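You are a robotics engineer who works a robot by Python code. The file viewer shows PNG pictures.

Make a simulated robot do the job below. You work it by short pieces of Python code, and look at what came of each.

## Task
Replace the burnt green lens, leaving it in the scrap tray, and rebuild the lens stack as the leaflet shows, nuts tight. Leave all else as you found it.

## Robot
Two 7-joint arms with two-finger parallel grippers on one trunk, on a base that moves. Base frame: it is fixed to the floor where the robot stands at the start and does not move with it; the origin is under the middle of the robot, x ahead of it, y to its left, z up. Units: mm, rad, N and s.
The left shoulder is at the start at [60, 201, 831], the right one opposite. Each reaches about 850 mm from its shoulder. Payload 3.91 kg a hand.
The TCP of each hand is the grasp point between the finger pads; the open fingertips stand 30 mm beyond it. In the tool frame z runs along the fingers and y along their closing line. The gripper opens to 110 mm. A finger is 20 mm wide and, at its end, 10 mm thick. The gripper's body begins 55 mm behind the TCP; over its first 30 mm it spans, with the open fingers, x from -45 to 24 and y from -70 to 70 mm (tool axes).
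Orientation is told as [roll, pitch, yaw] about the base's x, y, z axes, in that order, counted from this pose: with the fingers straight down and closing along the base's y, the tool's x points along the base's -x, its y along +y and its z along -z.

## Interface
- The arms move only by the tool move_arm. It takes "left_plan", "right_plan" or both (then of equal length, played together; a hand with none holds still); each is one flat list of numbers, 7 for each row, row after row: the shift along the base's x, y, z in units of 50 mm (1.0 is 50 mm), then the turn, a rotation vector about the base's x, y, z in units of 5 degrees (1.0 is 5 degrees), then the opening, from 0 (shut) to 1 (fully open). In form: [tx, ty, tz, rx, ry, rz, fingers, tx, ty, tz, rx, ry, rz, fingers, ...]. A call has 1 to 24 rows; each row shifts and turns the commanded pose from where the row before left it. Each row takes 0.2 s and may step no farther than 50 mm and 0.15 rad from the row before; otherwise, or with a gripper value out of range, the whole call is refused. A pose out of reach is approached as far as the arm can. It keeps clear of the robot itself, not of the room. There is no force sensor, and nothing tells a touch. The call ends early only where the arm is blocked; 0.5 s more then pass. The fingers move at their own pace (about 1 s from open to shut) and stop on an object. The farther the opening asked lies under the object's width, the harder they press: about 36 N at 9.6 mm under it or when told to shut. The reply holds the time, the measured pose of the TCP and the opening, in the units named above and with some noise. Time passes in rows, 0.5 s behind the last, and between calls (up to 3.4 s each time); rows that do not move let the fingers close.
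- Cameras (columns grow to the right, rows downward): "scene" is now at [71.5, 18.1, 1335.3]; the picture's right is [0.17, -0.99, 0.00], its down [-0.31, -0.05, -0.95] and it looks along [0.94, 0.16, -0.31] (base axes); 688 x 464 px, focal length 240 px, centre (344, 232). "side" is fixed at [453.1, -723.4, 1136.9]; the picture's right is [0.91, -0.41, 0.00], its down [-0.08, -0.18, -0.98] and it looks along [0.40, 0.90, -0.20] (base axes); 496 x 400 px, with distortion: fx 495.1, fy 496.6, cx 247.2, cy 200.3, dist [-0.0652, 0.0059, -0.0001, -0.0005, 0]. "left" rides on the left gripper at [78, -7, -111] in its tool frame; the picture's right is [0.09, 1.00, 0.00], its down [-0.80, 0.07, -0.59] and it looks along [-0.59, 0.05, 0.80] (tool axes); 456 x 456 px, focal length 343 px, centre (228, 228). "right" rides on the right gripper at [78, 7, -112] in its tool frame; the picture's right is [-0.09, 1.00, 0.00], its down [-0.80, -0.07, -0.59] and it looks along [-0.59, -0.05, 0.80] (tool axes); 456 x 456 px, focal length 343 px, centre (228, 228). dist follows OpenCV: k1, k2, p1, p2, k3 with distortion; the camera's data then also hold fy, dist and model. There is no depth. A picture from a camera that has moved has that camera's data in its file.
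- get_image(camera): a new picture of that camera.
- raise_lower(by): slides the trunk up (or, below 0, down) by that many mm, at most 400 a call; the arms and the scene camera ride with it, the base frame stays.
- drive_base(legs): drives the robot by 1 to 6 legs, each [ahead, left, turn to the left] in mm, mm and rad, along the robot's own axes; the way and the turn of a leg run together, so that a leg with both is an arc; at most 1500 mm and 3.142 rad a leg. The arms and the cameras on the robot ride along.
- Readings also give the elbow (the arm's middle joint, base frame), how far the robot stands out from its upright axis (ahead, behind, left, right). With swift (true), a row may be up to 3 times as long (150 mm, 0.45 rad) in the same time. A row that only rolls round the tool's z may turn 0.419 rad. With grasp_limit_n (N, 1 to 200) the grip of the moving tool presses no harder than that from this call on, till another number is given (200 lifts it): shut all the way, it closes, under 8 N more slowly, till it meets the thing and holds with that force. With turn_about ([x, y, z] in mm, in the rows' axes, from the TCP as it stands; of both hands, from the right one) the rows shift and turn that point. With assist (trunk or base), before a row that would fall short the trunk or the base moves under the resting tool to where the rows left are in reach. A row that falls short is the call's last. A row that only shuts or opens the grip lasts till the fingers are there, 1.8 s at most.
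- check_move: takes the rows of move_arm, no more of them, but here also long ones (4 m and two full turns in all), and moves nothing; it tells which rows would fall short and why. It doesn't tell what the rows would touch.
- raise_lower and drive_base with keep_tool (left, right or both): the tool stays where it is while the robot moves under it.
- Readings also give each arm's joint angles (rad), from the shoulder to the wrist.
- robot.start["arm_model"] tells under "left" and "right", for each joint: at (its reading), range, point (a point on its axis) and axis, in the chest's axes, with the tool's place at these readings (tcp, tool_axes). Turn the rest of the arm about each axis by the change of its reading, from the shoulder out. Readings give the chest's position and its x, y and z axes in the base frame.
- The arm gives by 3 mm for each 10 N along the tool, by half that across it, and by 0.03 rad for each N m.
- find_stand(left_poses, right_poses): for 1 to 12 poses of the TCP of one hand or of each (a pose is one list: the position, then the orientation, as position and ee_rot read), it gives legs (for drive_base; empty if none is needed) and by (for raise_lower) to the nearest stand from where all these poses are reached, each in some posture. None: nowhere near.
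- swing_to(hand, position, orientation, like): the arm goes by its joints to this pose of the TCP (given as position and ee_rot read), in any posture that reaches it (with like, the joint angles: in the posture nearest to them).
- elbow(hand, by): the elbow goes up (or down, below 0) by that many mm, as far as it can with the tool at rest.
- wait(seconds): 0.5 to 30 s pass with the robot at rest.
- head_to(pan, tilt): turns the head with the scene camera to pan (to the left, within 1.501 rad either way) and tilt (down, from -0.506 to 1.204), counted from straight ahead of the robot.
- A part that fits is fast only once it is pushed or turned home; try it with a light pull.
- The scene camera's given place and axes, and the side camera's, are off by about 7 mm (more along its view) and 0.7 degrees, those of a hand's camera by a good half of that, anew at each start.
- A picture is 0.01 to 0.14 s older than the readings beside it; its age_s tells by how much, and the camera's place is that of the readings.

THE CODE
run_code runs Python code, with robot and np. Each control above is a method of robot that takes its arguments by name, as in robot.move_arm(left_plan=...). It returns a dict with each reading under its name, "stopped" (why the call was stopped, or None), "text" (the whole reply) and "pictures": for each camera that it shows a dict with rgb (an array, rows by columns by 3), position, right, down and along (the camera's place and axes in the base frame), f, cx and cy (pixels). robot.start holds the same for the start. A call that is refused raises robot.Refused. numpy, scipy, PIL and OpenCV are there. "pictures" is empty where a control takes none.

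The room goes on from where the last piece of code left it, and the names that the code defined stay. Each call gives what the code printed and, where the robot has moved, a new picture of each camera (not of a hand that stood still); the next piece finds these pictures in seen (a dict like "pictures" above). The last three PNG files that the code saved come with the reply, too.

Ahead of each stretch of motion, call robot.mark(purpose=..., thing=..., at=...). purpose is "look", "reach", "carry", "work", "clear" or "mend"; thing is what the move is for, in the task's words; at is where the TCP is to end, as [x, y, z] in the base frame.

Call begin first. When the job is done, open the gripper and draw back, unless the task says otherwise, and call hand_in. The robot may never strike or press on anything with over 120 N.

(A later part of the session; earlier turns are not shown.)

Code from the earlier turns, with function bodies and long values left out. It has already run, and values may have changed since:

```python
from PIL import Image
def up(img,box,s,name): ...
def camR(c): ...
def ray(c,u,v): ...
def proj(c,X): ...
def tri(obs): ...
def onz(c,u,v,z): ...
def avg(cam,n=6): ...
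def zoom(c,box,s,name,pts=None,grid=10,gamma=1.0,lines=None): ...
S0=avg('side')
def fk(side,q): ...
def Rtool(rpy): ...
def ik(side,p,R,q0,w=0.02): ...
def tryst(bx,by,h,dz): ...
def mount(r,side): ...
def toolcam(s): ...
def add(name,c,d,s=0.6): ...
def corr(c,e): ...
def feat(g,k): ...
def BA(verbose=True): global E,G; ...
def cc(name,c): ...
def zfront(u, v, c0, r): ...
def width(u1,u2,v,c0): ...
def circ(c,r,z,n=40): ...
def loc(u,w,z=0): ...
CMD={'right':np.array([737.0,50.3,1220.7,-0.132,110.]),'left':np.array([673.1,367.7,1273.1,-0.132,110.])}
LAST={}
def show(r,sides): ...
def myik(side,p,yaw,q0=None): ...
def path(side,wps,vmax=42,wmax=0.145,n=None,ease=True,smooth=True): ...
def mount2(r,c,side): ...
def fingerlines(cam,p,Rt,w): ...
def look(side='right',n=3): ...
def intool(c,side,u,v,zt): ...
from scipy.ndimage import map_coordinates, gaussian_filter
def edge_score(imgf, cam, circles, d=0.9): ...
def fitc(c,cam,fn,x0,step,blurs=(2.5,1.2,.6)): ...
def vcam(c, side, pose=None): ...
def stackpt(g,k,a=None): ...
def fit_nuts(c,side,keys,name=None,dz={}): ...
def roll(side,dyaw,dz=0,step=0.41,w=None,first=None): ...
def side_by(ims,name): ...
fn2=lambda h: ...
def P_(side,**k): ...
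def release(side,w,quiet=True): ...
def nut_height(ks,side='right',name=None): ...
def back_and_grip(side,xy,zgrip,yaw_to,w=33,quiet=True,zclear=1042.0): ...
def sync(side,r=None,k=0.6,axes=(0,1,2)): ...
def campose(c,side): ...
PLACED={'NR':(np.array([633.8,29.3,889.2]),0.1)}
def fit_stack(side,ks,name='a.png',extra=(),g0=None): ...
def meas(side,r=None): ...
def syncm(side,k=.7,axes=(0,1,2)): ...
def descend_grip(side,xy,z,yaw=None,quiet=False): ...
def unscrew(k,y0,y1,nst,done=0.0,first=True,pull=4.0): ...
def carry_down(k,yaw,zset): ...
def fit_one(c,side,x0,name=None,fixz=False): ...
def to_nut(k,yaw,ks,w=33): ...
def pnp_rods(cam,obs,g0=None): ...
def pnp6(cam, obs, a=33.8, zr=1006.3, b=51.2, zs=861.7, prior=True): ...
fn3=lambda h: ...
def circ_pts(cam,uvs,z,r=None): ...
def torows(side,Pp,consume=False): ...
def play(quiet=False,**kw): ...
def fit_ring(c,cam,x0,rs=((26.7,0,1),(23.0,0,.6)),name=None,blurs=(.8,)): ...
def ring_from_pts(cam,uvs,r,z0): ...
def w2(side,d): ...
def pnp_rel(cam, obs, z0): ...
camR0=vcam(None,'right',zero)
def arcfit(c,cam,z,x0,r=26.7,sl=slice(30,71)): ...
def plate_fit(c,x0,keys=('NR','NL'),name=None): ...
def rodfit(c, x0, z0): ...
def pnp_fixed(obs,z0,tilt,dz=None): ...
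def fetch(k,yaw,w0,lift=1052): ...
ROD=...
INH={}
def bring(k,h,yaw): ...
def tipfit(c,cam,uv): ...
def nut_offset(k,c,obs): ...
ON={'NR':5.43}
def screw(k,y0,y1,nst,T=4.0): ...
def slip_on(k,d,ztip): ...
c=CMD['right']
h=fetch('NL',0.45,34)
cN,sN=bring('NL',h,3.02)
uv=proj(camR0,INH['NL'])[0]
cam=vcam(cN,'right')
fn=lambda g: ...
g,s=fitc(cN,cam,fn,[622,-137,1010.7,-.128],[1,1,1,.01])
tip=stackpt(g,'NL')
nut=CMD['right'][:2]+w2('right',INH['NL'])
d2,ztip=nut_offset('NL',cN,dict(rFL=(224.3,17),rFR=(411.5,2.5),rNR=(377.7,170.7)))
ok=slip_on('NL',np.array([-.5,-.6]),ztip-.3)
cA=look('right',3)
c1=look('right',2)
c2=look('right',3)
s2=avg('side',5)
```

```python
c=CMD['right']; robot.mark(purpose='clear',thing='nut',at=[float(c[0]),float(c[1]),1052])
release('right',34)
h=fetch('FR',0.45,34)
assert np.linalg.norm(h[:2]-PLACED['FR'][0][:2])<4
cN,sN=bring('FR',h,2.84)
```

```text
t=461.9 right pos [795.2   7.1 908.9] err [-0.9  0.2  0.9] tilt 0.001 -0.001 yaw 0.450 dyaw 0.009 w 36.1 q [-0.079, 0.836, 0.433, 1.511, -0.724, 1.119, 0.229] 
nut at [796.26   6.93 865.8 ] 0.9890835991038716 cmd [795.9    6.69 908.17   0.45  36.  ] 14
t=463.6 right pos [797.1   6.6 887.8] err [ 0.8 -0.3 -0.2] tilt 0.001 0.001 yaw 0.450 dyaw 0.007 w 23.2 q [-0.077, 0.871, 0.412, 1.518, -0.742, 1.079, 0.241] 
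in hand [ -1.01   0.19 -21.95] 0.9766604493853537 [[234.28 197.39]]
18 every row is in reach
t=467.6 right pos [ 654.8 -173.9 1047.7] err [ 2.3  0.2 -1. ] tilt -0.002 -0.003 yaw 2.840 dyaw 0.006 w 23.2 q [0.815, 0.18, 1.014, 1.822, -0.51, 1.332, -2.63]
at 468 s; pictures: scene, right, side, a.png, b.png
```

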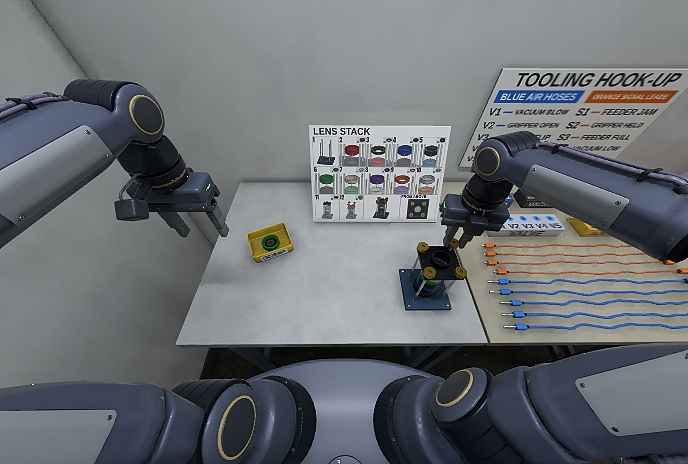

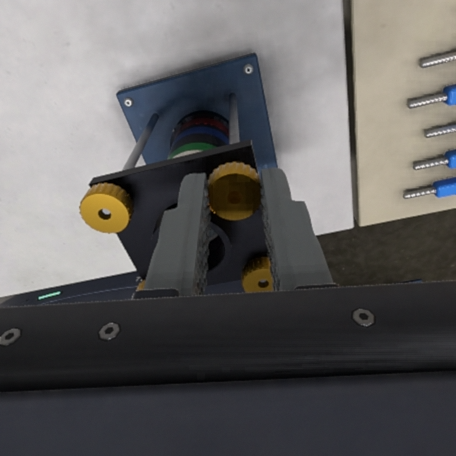

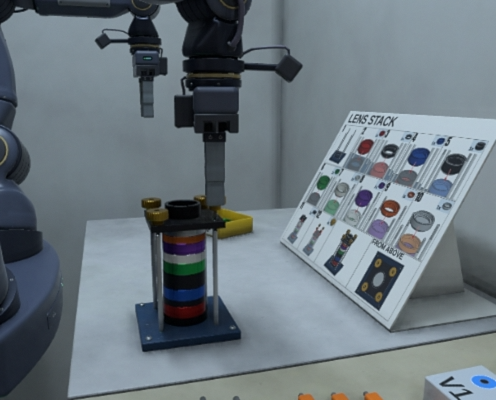

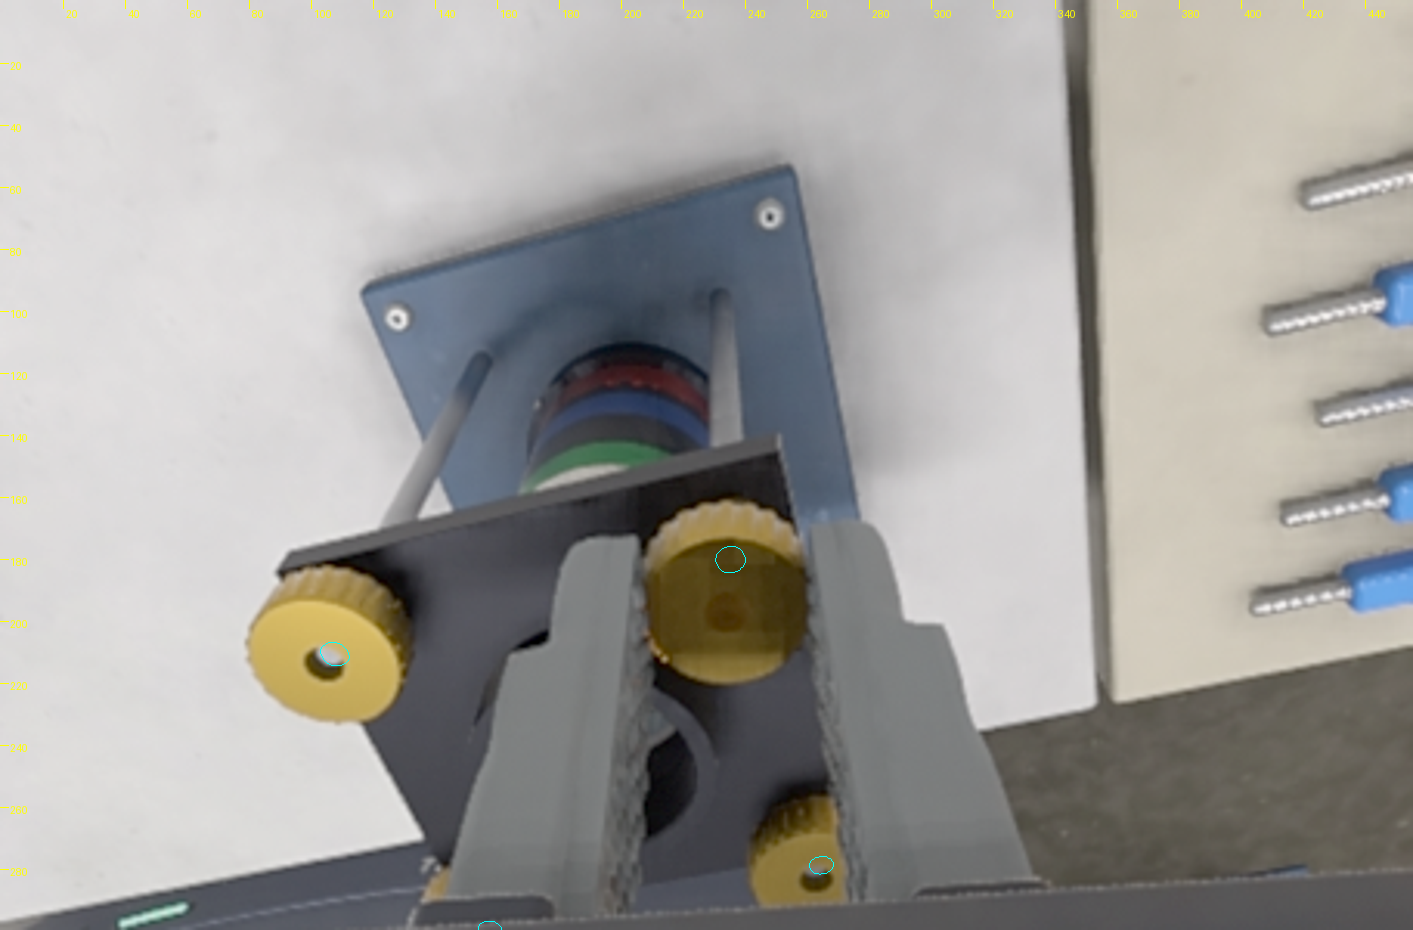

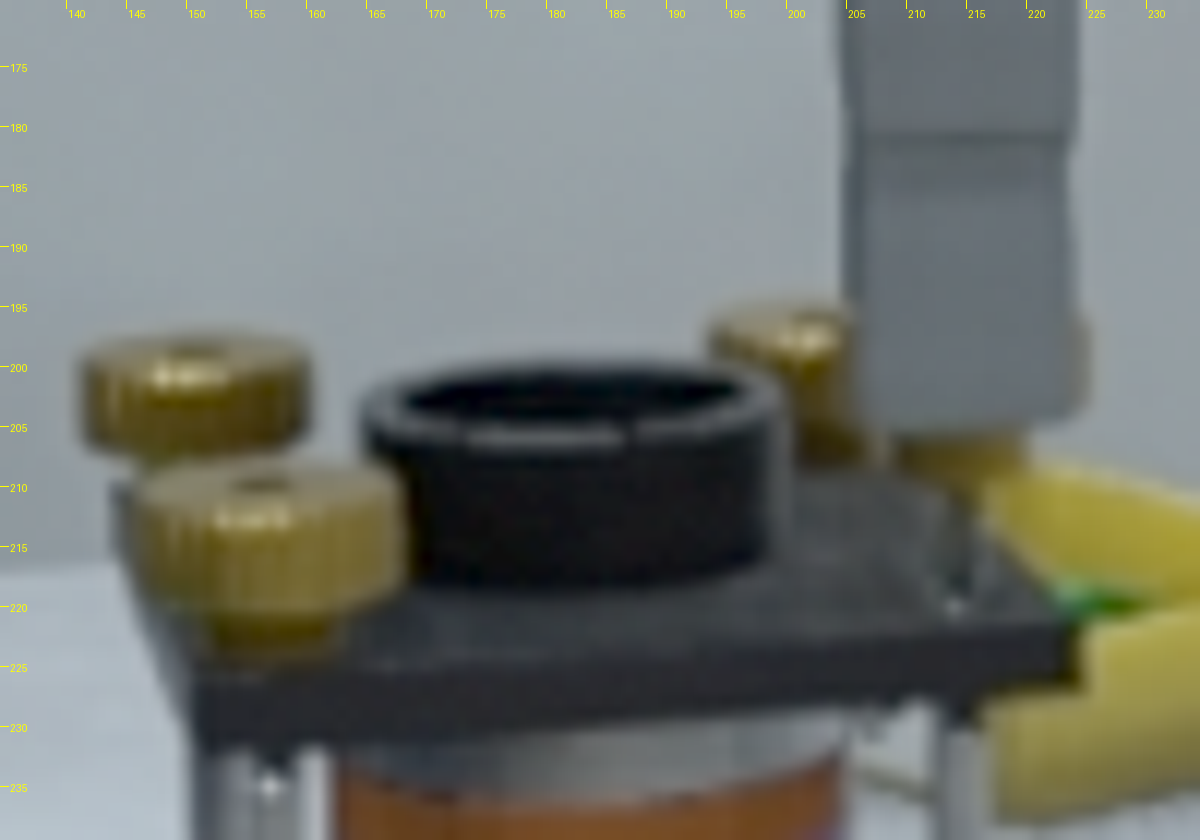

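```python
uv=proj(camR0,INH['FR'])[0]; INH['FR']=onz(camR0,*uv,-23.0); print(INH['FR'])
cam=vcam(cN,'right')
fn=lambda g:[(circ(stackpt(g,'FL'),rr,g[2],60),w) for rr,w in ((12,1),(3.2,.7))]+[(circ(stackpt(g,'NR'),3.2,g[2],60),.7)]
g,s=fitc(cN,cam,fn,[622.5,-137,1010.7,-.128],[.7,.7,.7,.007],blurs=(1.2,.7)); print(g.round(3).tolist(),s)
tip=stackpt(g,'FR'); nut=CMD['right'][:2]+w2('right',INH['FR']); print(tip,nut,tip-nut)
d,ztip=nut_offset('FR',cN,dict(rFL=(106.3,210.2),rNR=(263.5,278.5),sFL=(127.7,102.3),sFR=(247.8,69.3)))
```

```text
[ -0.39   0.16 -23.  ]
[623.958, -136.43, 1011.099, -0.138] 2.1496501089711186
[ 652.79 -174.55] [ 654.12 -173.85] [-1.33 -0.71]
pose [624.0331, -136.8315, 1.1566, -0.1317, -0.0022, 0.0003] [ 0.3 -0.3 -0.2  0.2 -0.4  0.4  0.2 -0.3 -0.3  0. ] tip [ 653.1  -174.78 1007.53] nut [ 654.12 -173.85] corr [-1.02 -0.93] gap 1.482852028259117
at 468 s; pictures: none, as the robot has not moved
```

```python
ok=slip_on('FR',np.array([-1.0,-.7]),ztip-.5); assert ok
cA=look('right',3)
robot.mark(purpose='work',thing='nut',at=[652.5,-174.1,1032.5])
r=play(right=roll('right',-4.35,dz=-0.2)); print(meas('right')); ON['FR']=4.35
c1=look('right',2)
screw('FR',2.84,-1.51,4)
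c2=look('right',3); s2=avg('side',5)
side_by([zoom(x,(205,165,265,225),8,None,gamma=.55) for x in (cA,c1,c2)],'a.png')
side_by([zoom(x,(135,185,230,240),7.8,None,gamma=.6,grid=5) for x in (S0,s2)],'b.png')
```

```text
t=468.6 right pos [ 651.  -174.9 1041.5] err [-1.8 -0.6  0.5] tilt -0.002 -0.004 yaw 2.840 dyaw 0.004 w 23.2 q [0.819, 0.183, 1.007, 1.841, -0.515, 1.311, -2.628] 
entered [ 651.   -174.15 1041.  ] tip contact would be at 1046.030647971741
t=469.3 right pos [ 651.9 -174.3 1037.9] err [-0.9 -0.   2.7] tilt 0.000 -0.003 yaw 2.840 dyaw 0.004 w 23.2 q [0.817, 0.19, 1.004, 1.847, -0.524, 1.302, -2.621] 
at thread [ 652.4  -173.75 1038.5 ] expected 1037.730647971741
t=471.8 right pos [ 652.3 -175.  1036.8] err [-0.5 -0.7  1.8] tilt 0.002 -0.007 yaw -1.510 dyaw 0.010 w 23.0 q [0.389, 0.126, 0.508, 1.85, -0.438, 1.251, 1.641] 
[ 651.9  -175.25 1037.05]
FR t 479.0 turns 1.38 grip [ 652.  -173.4 1035.7] end [ 652.6 -175.8 1035.8] dyaw 0.005 q7 1.641 w 22.8
FR t 486.3 turns 2.08 grip [ 653.6 -174.  1035.4] end [ 652.2 -175.2 1034.4] dyaw 0.002 q7 1.646 w 23.1
FR t 493.4 turns 2.77 grip [ 651.8 -174.1 1033.6] end [ 652.2 -175.4 1033.2] dyaw 0.005 q7 1.648 w 23.1
FR t 500.2 turns 3.46 grip [ 653.2 -175.  1034.2] end [ 653.2 -175.2 1032.6] dyaw 0.009 q7 1.628 w 23.0
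at 500 s; pictures: scene, right, side, a.png, b.png
```

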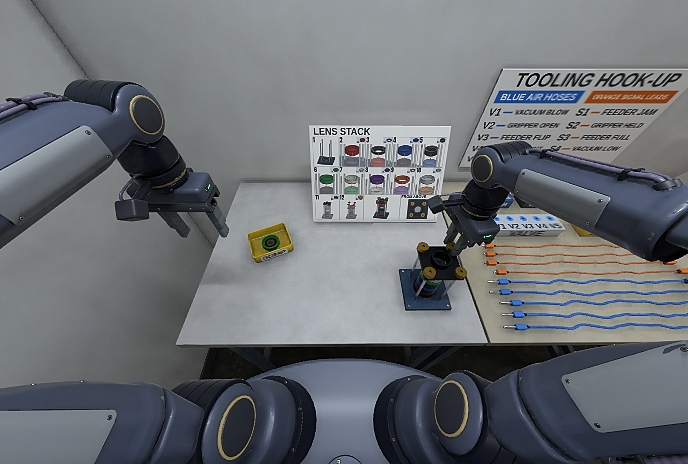

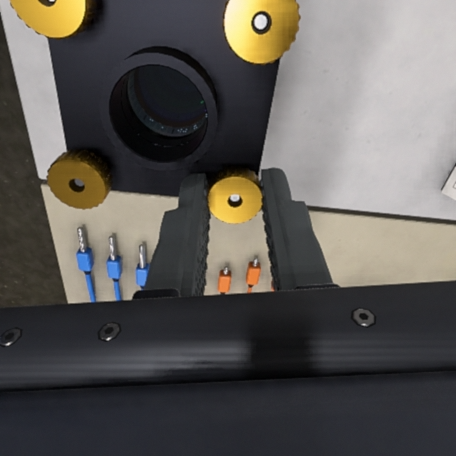

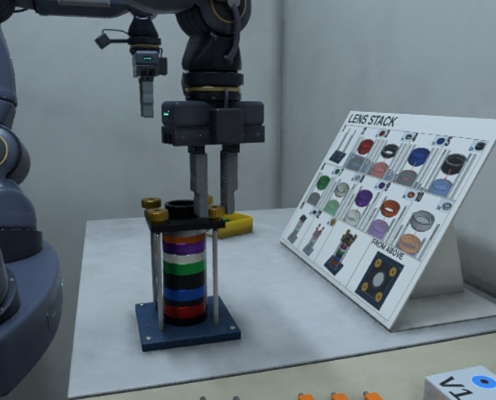

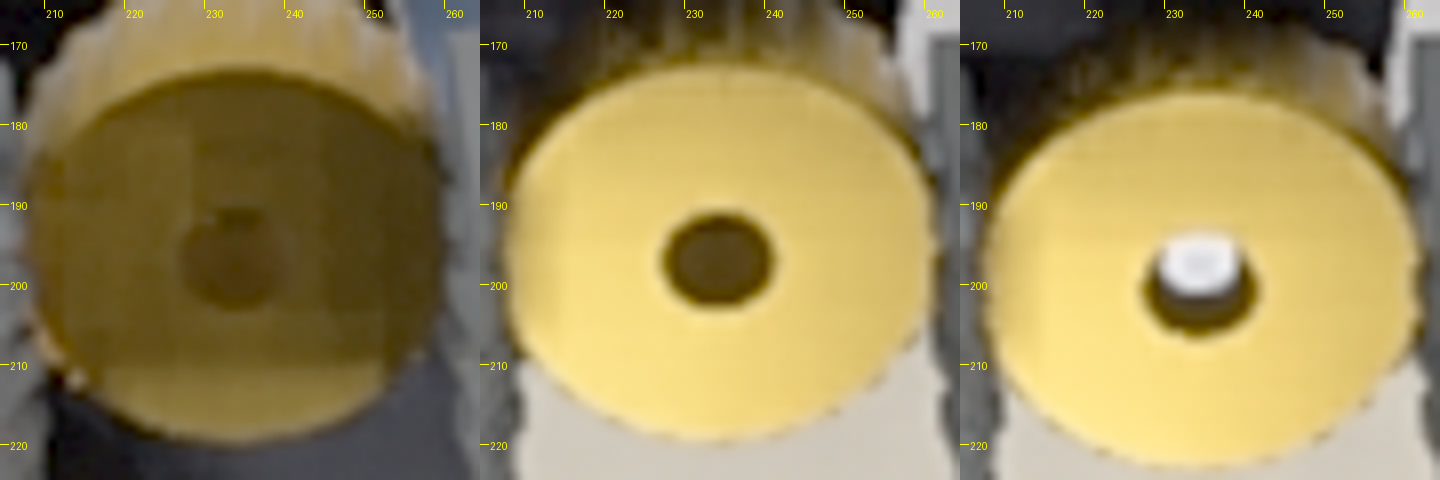

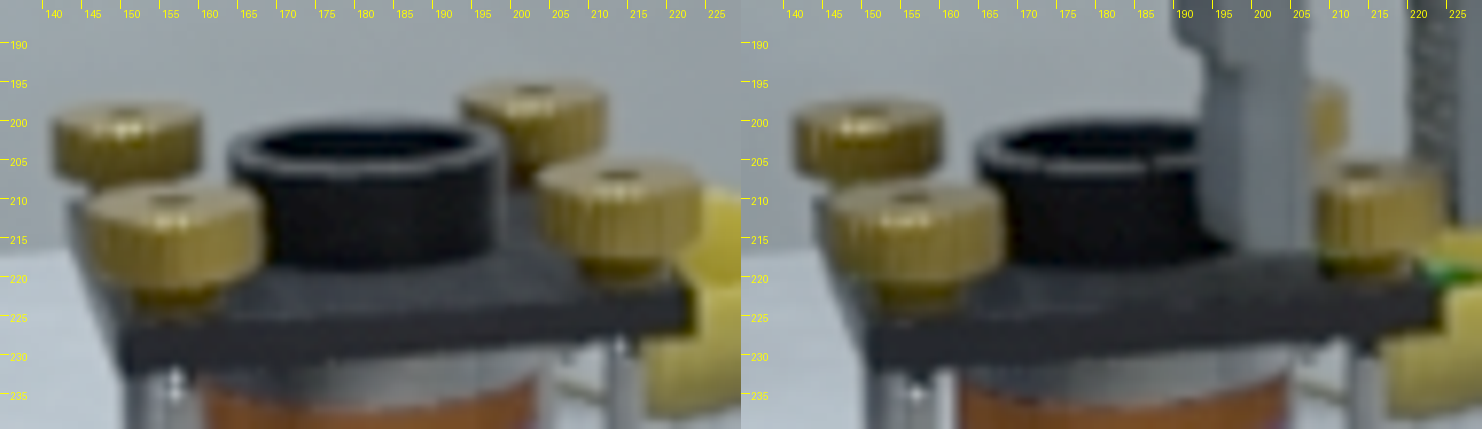

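```python
def knurl(c,name=None):
    # phase of the 24 ribs against the fingers, from the outline of the nut's top
    fn=lambda q:[(circ(q,rr,-22.,60),w) for rr,w in ((11.8,1),(3.2,1.5))]
    q,s=fitc(c,camR0,fn,[0,0],[.8,.8],blurs=(1.4,.7))
    a=np.linspace(-np.pi,np.pi,720,endpoint=False); g=c['rgb'].astype(float).mean(2); rows=[]
    for rr,z in [(11.6,-22),(12,-22),(12.4,-22),(12.3,-24),(12.3,-26),(12.3,-28),(12.3,-30),(12.3,-31),(12.3,-32),(12.3,-33)]:
        uv=proj(camR0,np.c_[q[0]+rr*np.cos(a),q[1]+rr*np.sin(a),np.full(720,z)]); rows.append(map_coordinates(g,[uv[:,1],uv[:,0]],order=3))
    rows=np.array(rows); hp=rows-gaussian_filter(rows,(0,18),mode='wrap')
    near=abs(abs(a)-np.pi)<.9; far=abs(a)<1.0
    f=lambda v,m:(v[m]*np.exp(-24j*a[m])).mean()
    zs=[f(hp[3:7].mean(0),near),f(hp[7:9].mean(0),near),f(hp[1:3].mean(0),far)]
    return [(round(float(np.degrees(np.angle(z))/24),1),round(float(abs(z)),1)) for z in zs]
def state(tag):
    r=LAST['r']; c=look('right',3); e=r['right_ee_rot'][2]; e2=campose(c,'right')[1][2]; y=CMD['right'][3]
    wrap=lambda x:(x+np.pi)%(2*np.pi)-np.pi
    print(tag,'yaw %.3f lag %.3f %.3f'%(y,wrap(e-y),wrap(e2-y)),'w',r['right_width'],'pos',r['right_position'],'ribs(deg)',knurl(c)); return c
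release('right',33); syncm('right',k=.5)
r=back_and_grip('right',ROD['FR'],1032.3,2.86)
ims=[state('grip')]
play(right=roll('right',-2.45,dz=-.3),quiet=True); ON['FR']+=2.45; ims.append(state('%.2f'%(ON['FR']/6.283)))
for i in range(3):
    play(right=roll('right',-.393,step=.2),quiet=True); ON['FR']+=.393; ims.append(state('%.2f'%(ON['FR']/6.283)))
side_by([zoom(x,(200,155,270,230),4.2,None,gamma=.6) for x in ims],'a.png')
```

```text
grip yaw 2.860 lag 0.009 0.006 w 23.3 pos [652.9, -174.7, 1030.9] ribs(deg) [(-0.1, 1.0), (-3.4, 3.7), (-2.8, 0.7)]
3.85 yaw 0.410 lag 0.007 0.007 w 23.3 pos [652.3, -175.0, 1030.9] ribs(deg) [(-7.5, 3.2), (-5.3, 2.8), (3.1, 6.7)]
3.91 yaw 0.017 lag 0.011 0.009 w 23.2 pos [652.3, -174.9, 1030.8] ribs(deg) [(7.4, 2.3), (-6.0, 2.0), (3.6, 10.0)]
3.98 yaw -0.376 lag 0.015 0.013 w 23.2 pos [652.4, -174.8, 1030.7] ribs(deg) [(-6.5, 1.3), (-5.4, 1.3), (3.5, 10.2)]
4.04 yaw -0.769 lag 0.012 0.008 w 23.2 pos [652.4, -174.6, 1030.7] ribs(deg) [(-6.9, 0.6), (-6.0, 0.6), (3.8, 8.5)]
at 509 s; pictures: scene, right, side, a.png
```

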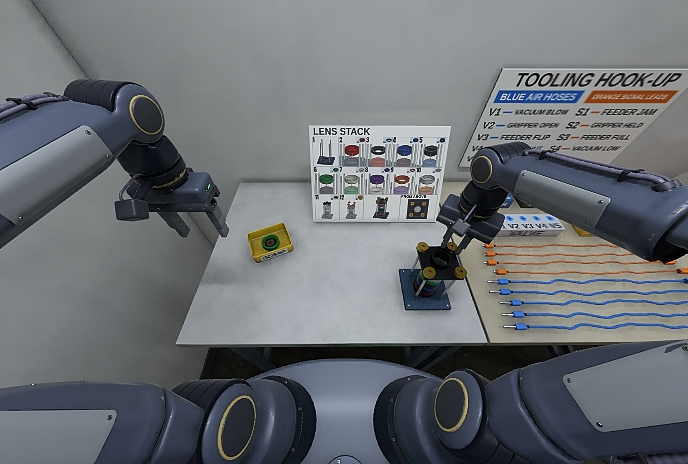

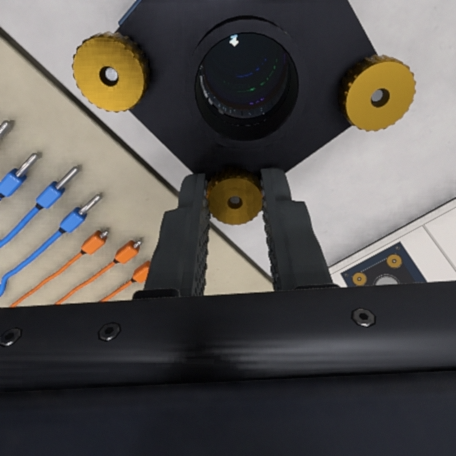

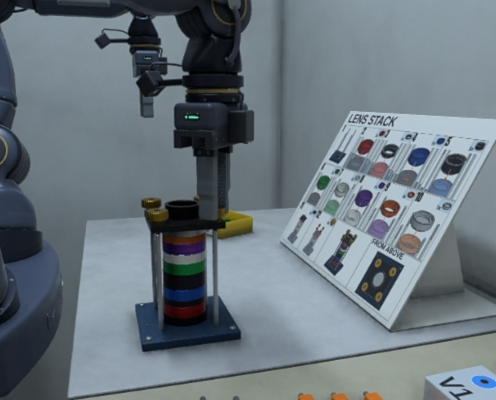

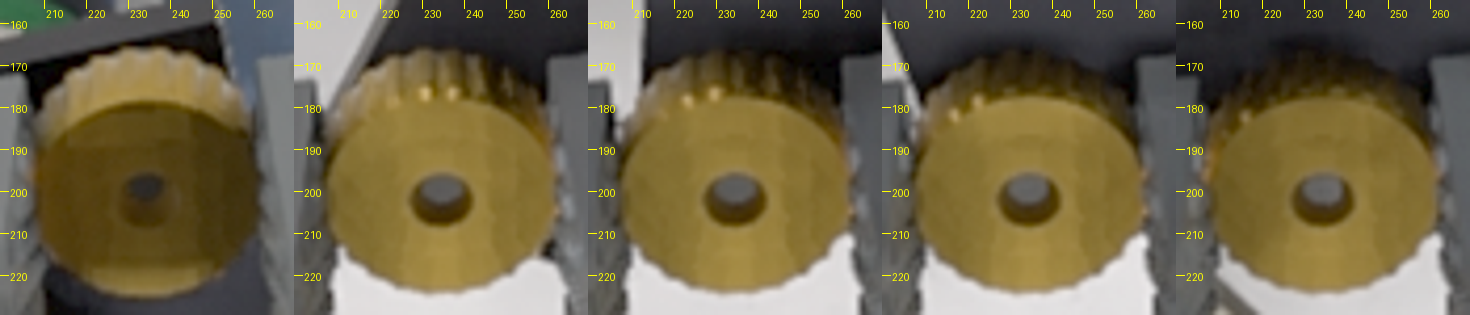

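```python
ims=[ims[-1]]
for i in range(2):
    play(right=roll('right',-.393,step=.2),quiet=True); ON['FR']+=.393; ims.append(state('%.2f'%(ON['FR']/6.283)))
side_by([zoom(x,(200,155,270,230),6.5,None,gamma=.6) for x in ims],'a.png')
s2=avg('side',5)
side_by([zoom(x,(185,190,235,240),14,None,gamma=.6,grid=5) for x in (S0,s2)],'b.png')
```

```text
4.10 yaw -1.162 lag 0.014 0.012 w 23.6 pos [652.8, -175.0, 1030.8] ribs(deg) [(-1.6, 0.3), (-1.4, 0.2), (-2.3, 4.9)]
4.16 yaw -1.555 lag 0.017 0.016 w 23.7 pos [653.2, -174.5, 1031.0] ribs(deg) [(3.3, 1.6), (2.5, 0.9), (6.0, 4.2)]
at 510 s; pictures: scene, right, side, a.png, b.png
```

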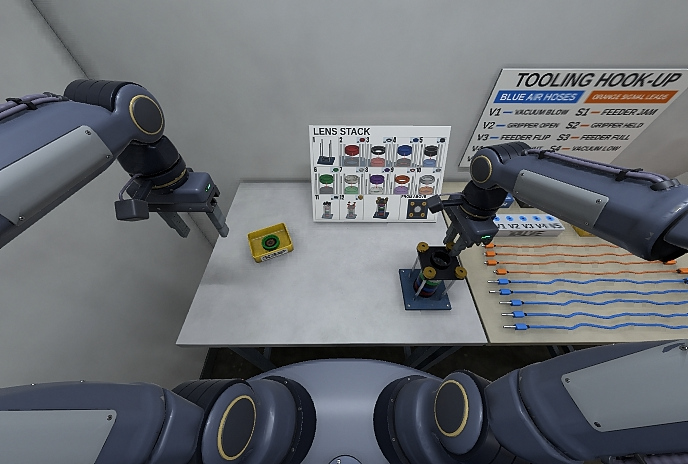

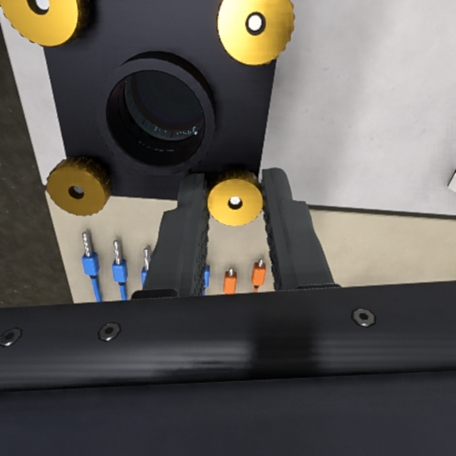

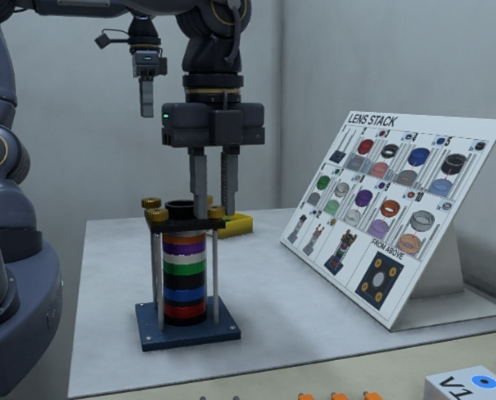

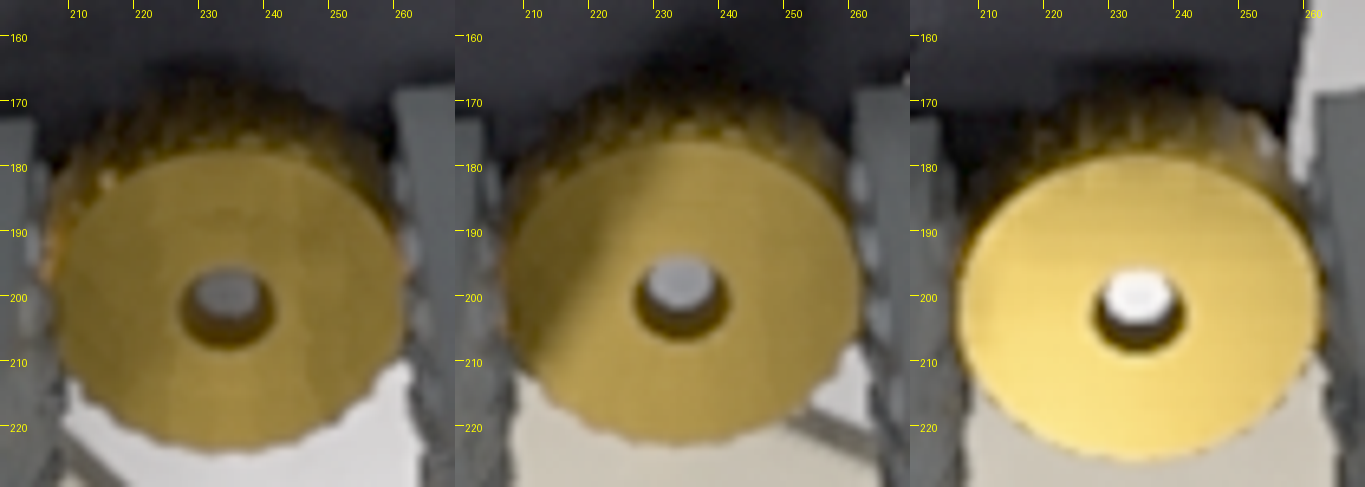

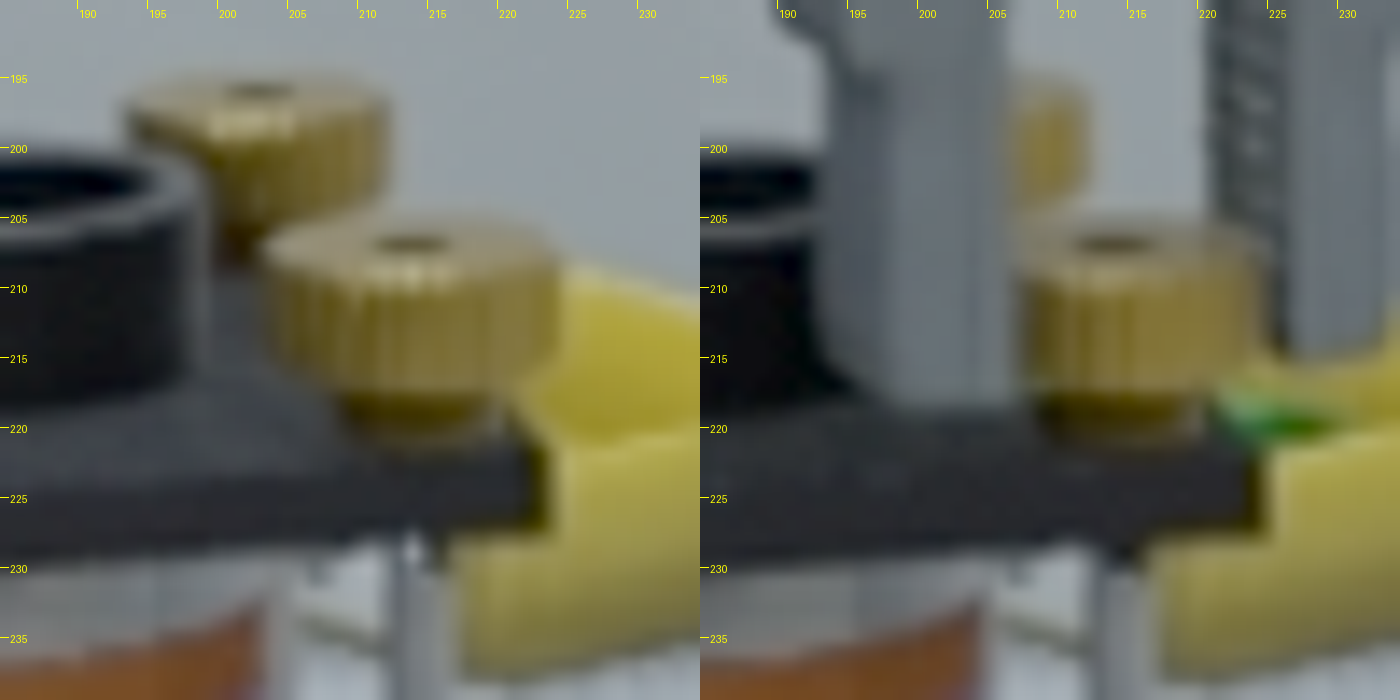

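```python
print(CMD, ROD, ON)
print(meas('right'))
```

```text
{'right': array([ 652.5 , -174.1 , 1032.  ,   -1.56,    0.  ]), 'left': array([ 690.56,  351.44, 1130.46,   -0.13,   67.  ])} {'NR': array([ 584.7, -166.3]), 'FL': array([ 661. , -107.3]), 'NL': array([593.4, -99. ]), 'FR': array([ 652.5, -174.1])} {'NR': np.float64(21.72), 'FL': np.float64(21.72), 'NL': np.float64(21.75), 'FR': np.float64(26.165000000000003)}
[ 652.2 -174.4 1031. ]
at 510 s; pictures: none, as the robot has not moved
```

```python
c=avg('side',4); Image.fromarray(c['rgb']).resize((992,800),Image.BICUBIC).save('a_side.png')
c=avg('scene',4); Image.fromarray(c['rgb']).resize((1032,696),Image.BICUBIC).save('a_scene.png')
c=avg('right',3); Image.fromarray(c['rgb']).resize((912,912),Image.BICUBIC).save('a_right.png')
print(LAST['r']['text'])
```

```text
time: 510.5
left_position: [688.8, 351.8, 1131.2]
left_ee_rot: [-0.001, -0.002, -0.131]
left_width: 66.5
left_joint angles: [-0.028, -0.045, 0.094, 1.7, -0.342, 1.531, 0.143]
left_elbow: [386.5, 438.4, 1351.1]
right_position: [653.2, -174.5, 1031.0]
right_ee_rot: [-0.001, 0.002, -1.538]
right_width: 23.7
right_joint angles: [0.326, 0.133, 0.431, 1.859, -0.426, 1.234, 1.667]
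right_elbow: [361.2, -213.3, 1340.4]
right joints allow a turn about the tool's z of: [1.222, -5.236]
trunk travel left (down, up): [-475.0, 115.0]
robot x, y, heading: [303.5, 126.5, -0.136]
stands out: [446.0, 287.0, 382.0, 399.0]
chest position: [302.6, 126.9, 1029.8]
chest axes: [[0.9914, -0.1312, -0.0008], [0.1312, 0.9914, 0.0002], [0.0008, -0.0003, 1.0]]
head pan, tilt: [0.0, 0.899]
at 510 s; pictures: a_side.png, a_scene.png, a_right.png
```

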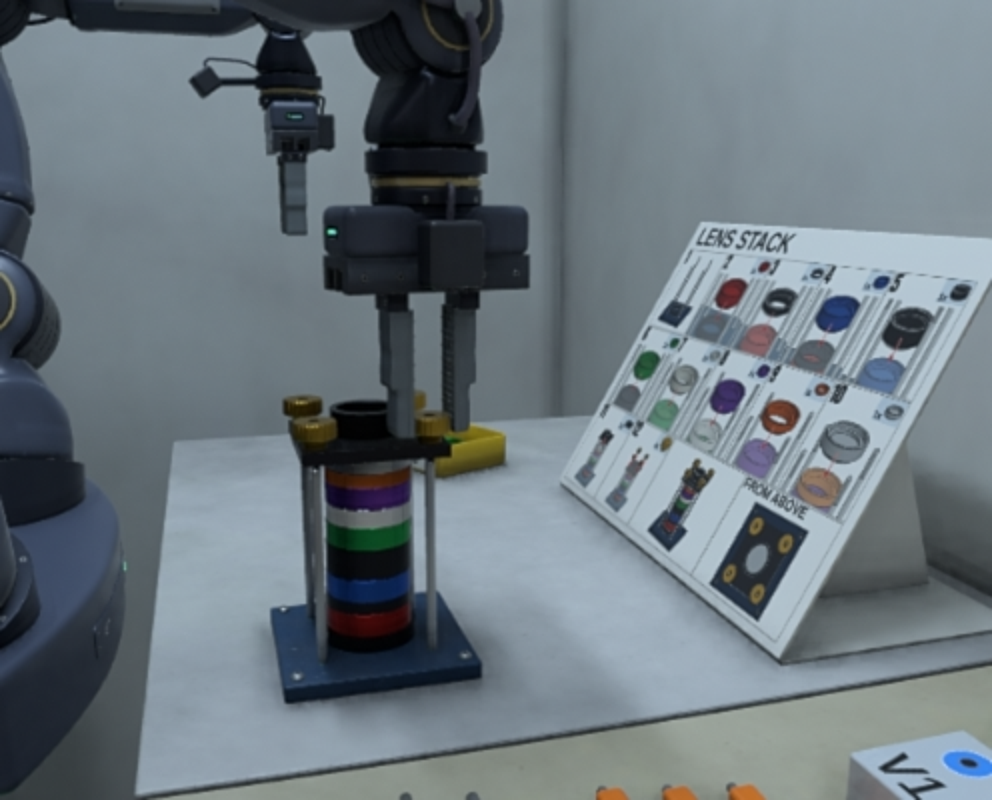

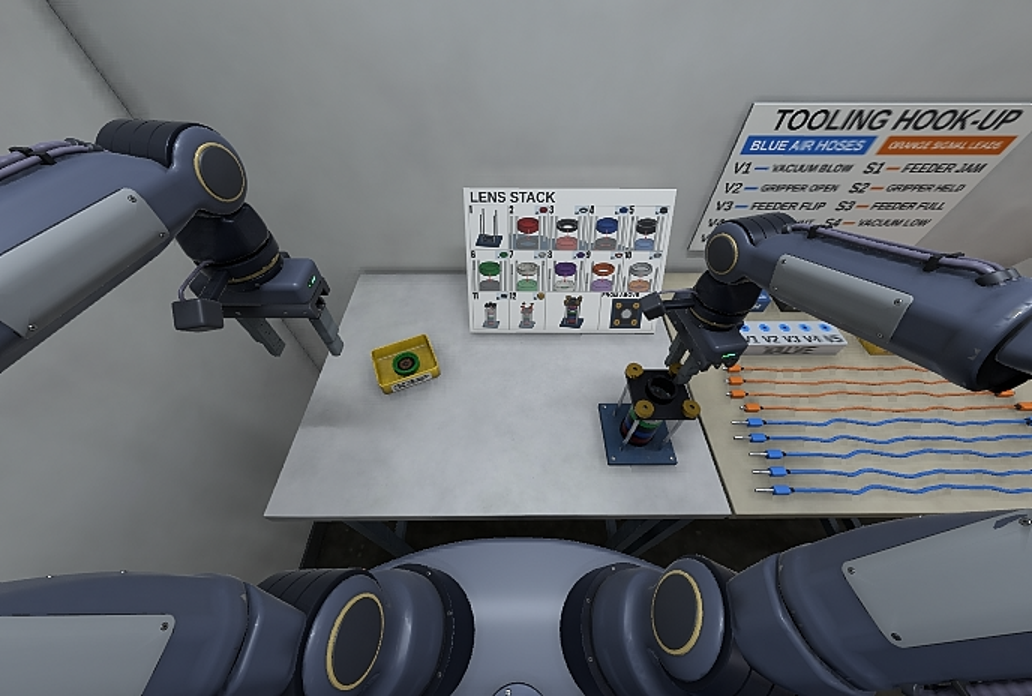

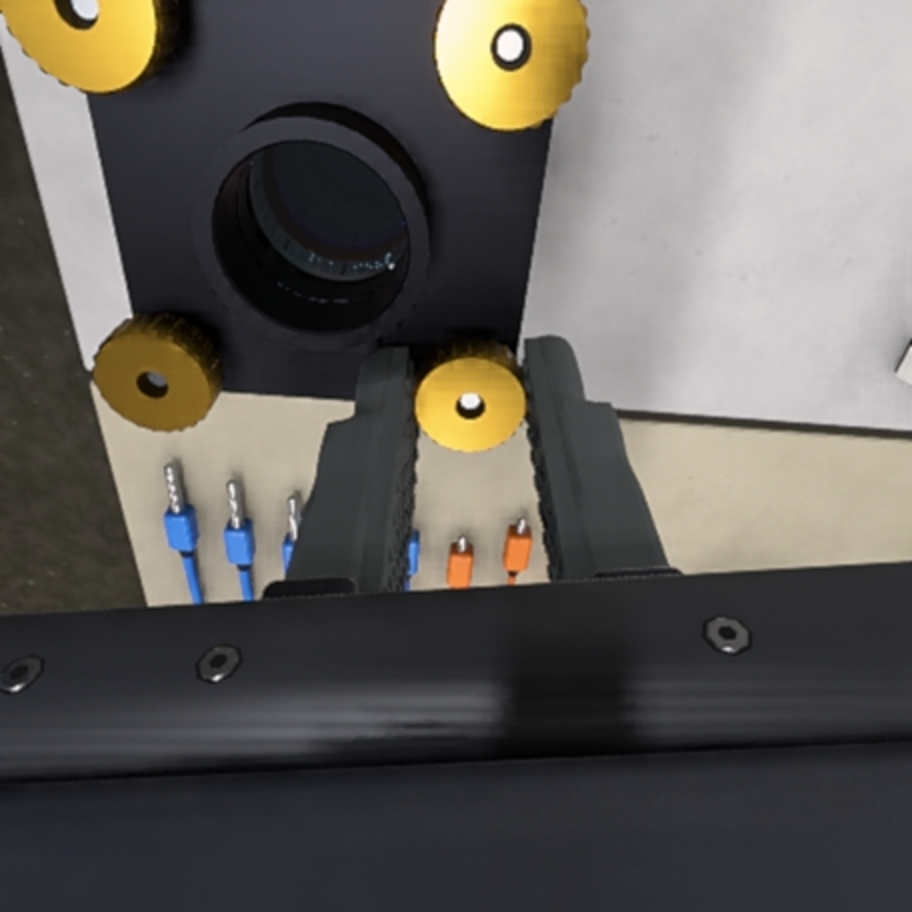

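```python
def goto_nut(k,yaw,zh=1046.):
    side='right'
    robot.mark(purpose='reach',thing='nut',at=[float(ROD[k][0]),float(ROD[k][1]),1032.3])
    release(side,33); syncm(side,k=.6)
    c=CMD[side].copy(); e=np.r_[ROD[k],zh,yaw,33]
    a=c.copy(); a[2]=1046; a[3]+=.14
    mid=(a+e)/2; mid[2]=1054
    rows=path(side,[a,mid,e],vmax=14)
    r=play(right=rows,quiet=True); p=meas(side); c=look('right',3)
    h,s=fit_one(c,'right',[ROD[k][0],ROD[k][1],1010.7],name='nut.png',fixz=True)
    print(k,'rows',len(rows),'t',r['time'],'meas',p.round(1),'cmd',CMD[side].round(2),'nut',h.round(1),s,'rot',r['right_ee_rot'],'q',r['right_joint angles'])
    return h
h=goto_nut('NL',3.03)
```

```text
NL rows 34 t 518.9 meas [ 592.5  -98.7 1045.6] cmd [ 593.4   -99.   1046.      3.03   33.  ] nut [ 593.4  -98.9 1010.7] 0.9894825378820482 rot [-0.001, 0.001, 3.039] q [0.23, -0.031, 0.553, 2.049, -0.332, 1.25, -2.723]
at 519 s; pictures: scene, right, side, nut.png
```

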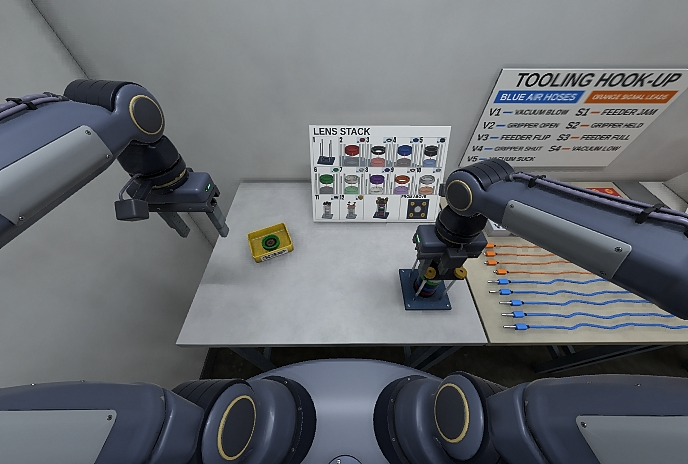

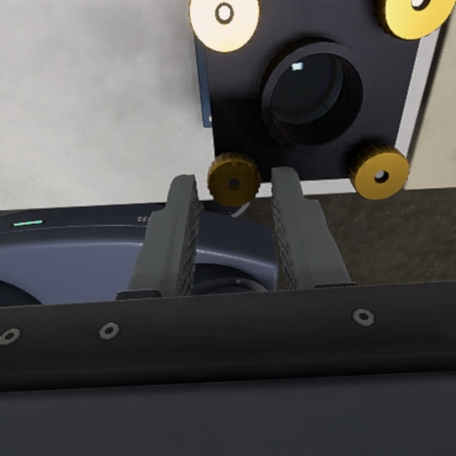

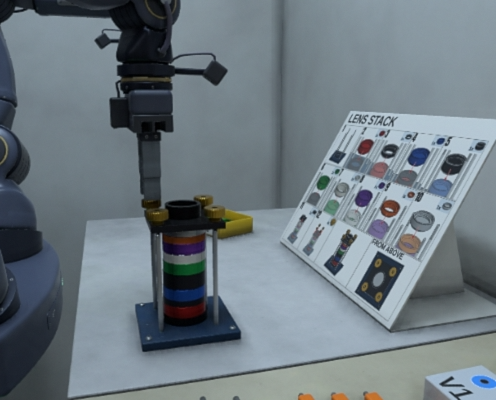

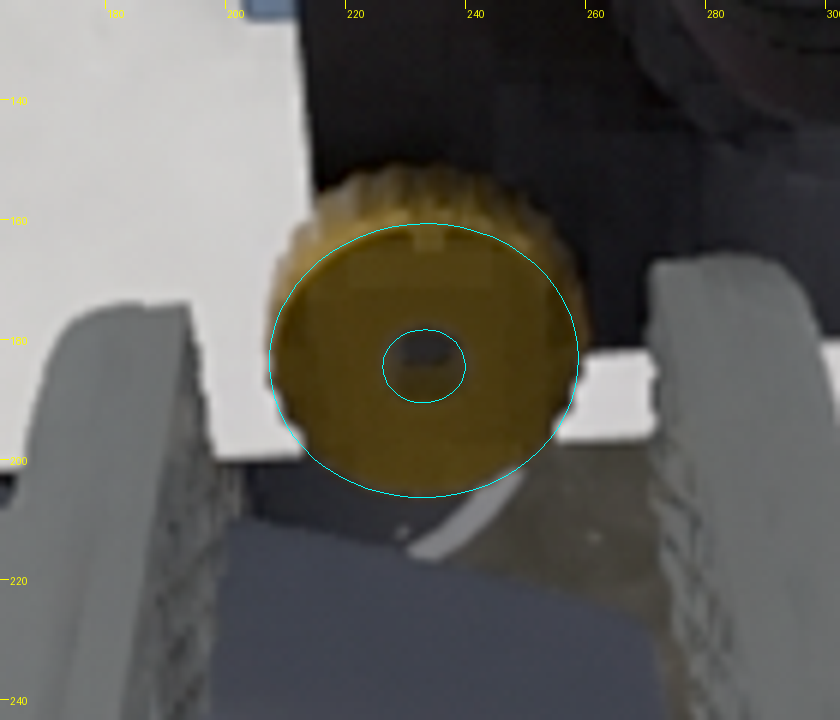

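```python
def tighten(k,y1):
    side='right'
    syncm(side,k=.6)
    r=descend_grip(side,ROD[k],1032.5,quiet=True)
    assert 22<r['right_width']<24.7,r['right_width']
    p0=syncm(side,axes=(2,)); state(k+' gripped')
    robot.mark(purpose='work',thing='nut',at=[float(ROD[k][0]),float(ROD[k][1]),1032.0])
    d=y1-CMD[side][3]
    r=play(right=roll(side,d,dz=-.55),quiet=True); ON[k]-=d
    print(k,'turns %.2f'%(ON[k]/6.283),p0.round(1),meas(side).round(1))
    return state(k+' end')
c=tighten('NL',-1.55)
cs=avg('side',8)
side_by([zoom(S0,(135,185,230,240),8,None,gamma=.7),zoom(cs,(135,185,230,240),8,None,gamma=.7)],'cmp.png')
```

```text
NL gripped yaw 3.030 lag 0.007 0.005 w 23.4 pos [594.0, -98.7, 1032.9] ribs(deg) [(5.6, 2.1), (-0.2, 1.2), (5.9, 1.2)]
NL turns 4.19 [ 594.   -98.  1032.7] [ 593.2  -99.  1033. ]
NL end yaw -1.550 lag 0.012 0.010 w 23.6 pos [593.5, -98.4, 1032.8] ribs(deg) [(6.3, 0.8), (0.1, 6.5), (-0.3, 1.7)]
at 524 s; pictures: scene, right, side, cmp.png
```

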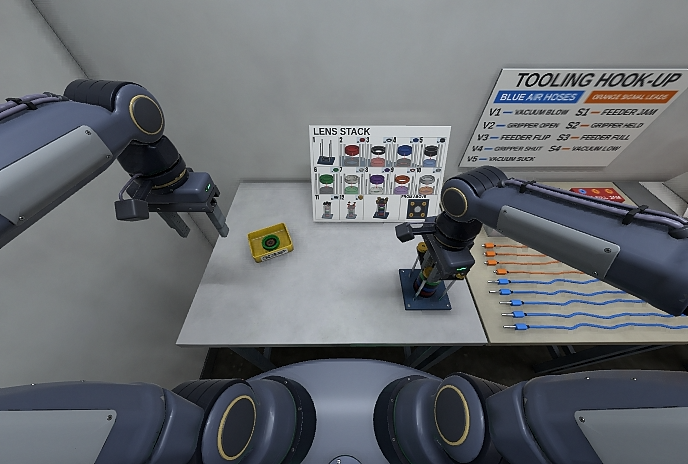

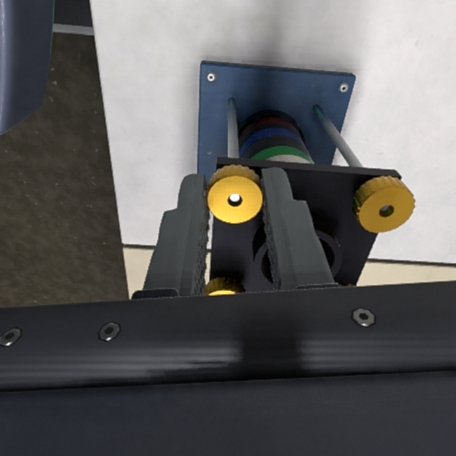

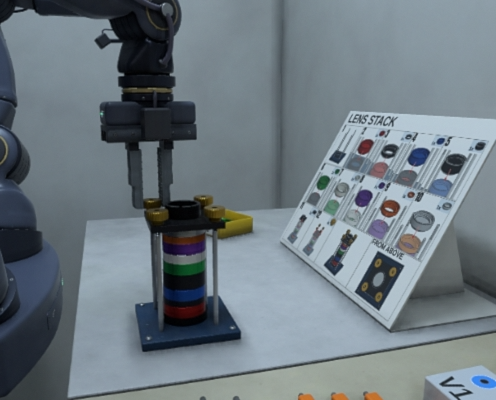

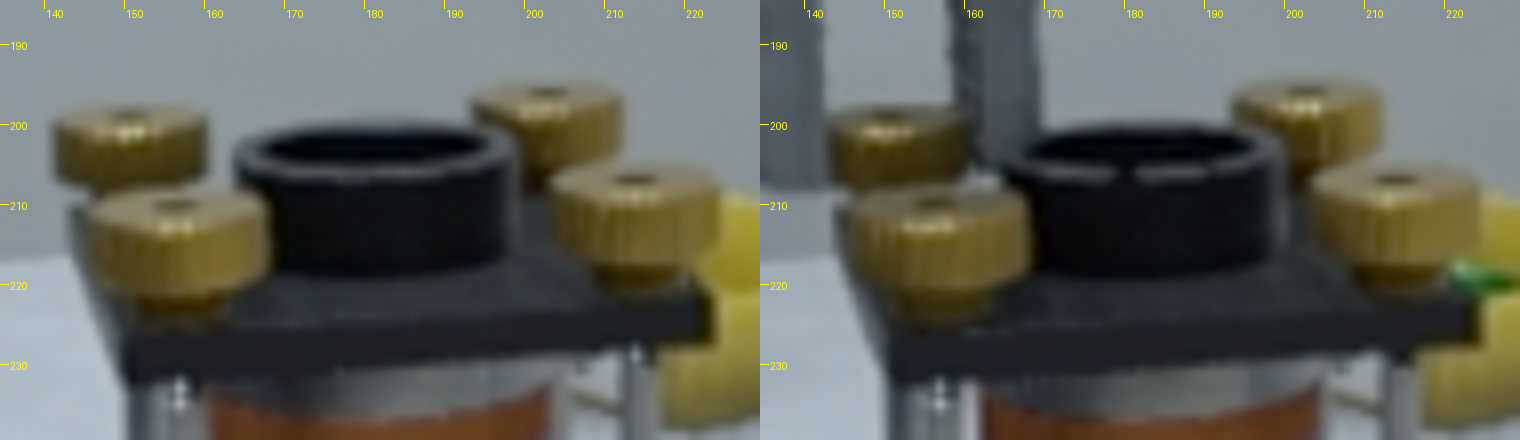

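```python
c0=look('right',6)
r=play(right=roll('right',-.131),quiet=True); ON['NL']+=.131
state('NL +0.131'); c1=look('right',6)
print(knurl(c0),knurl(c1))
side_by([zoom(c0,(195,155,275,235),9,None),zoom(c1,(195,155,275,235),9,None)],'cmp.png')
```

```text
NL +0.131 yaw -1.681 lag 0.011 0.011 w 23.1 pos [593.6, -98.4, 1032.8] ribs(deg) [(0.0, 0.9), (-7.1, 6.2), (-0.6, 2.7)]
[(6.2, 0.8), (0.2, 6.7), (-0.3, 1.8)] [(0.0, 0.8), (-7.1, 6.0), (-0.6, 2.7)]
at 524 s; pictures: scene, right, side, cmp.png
```

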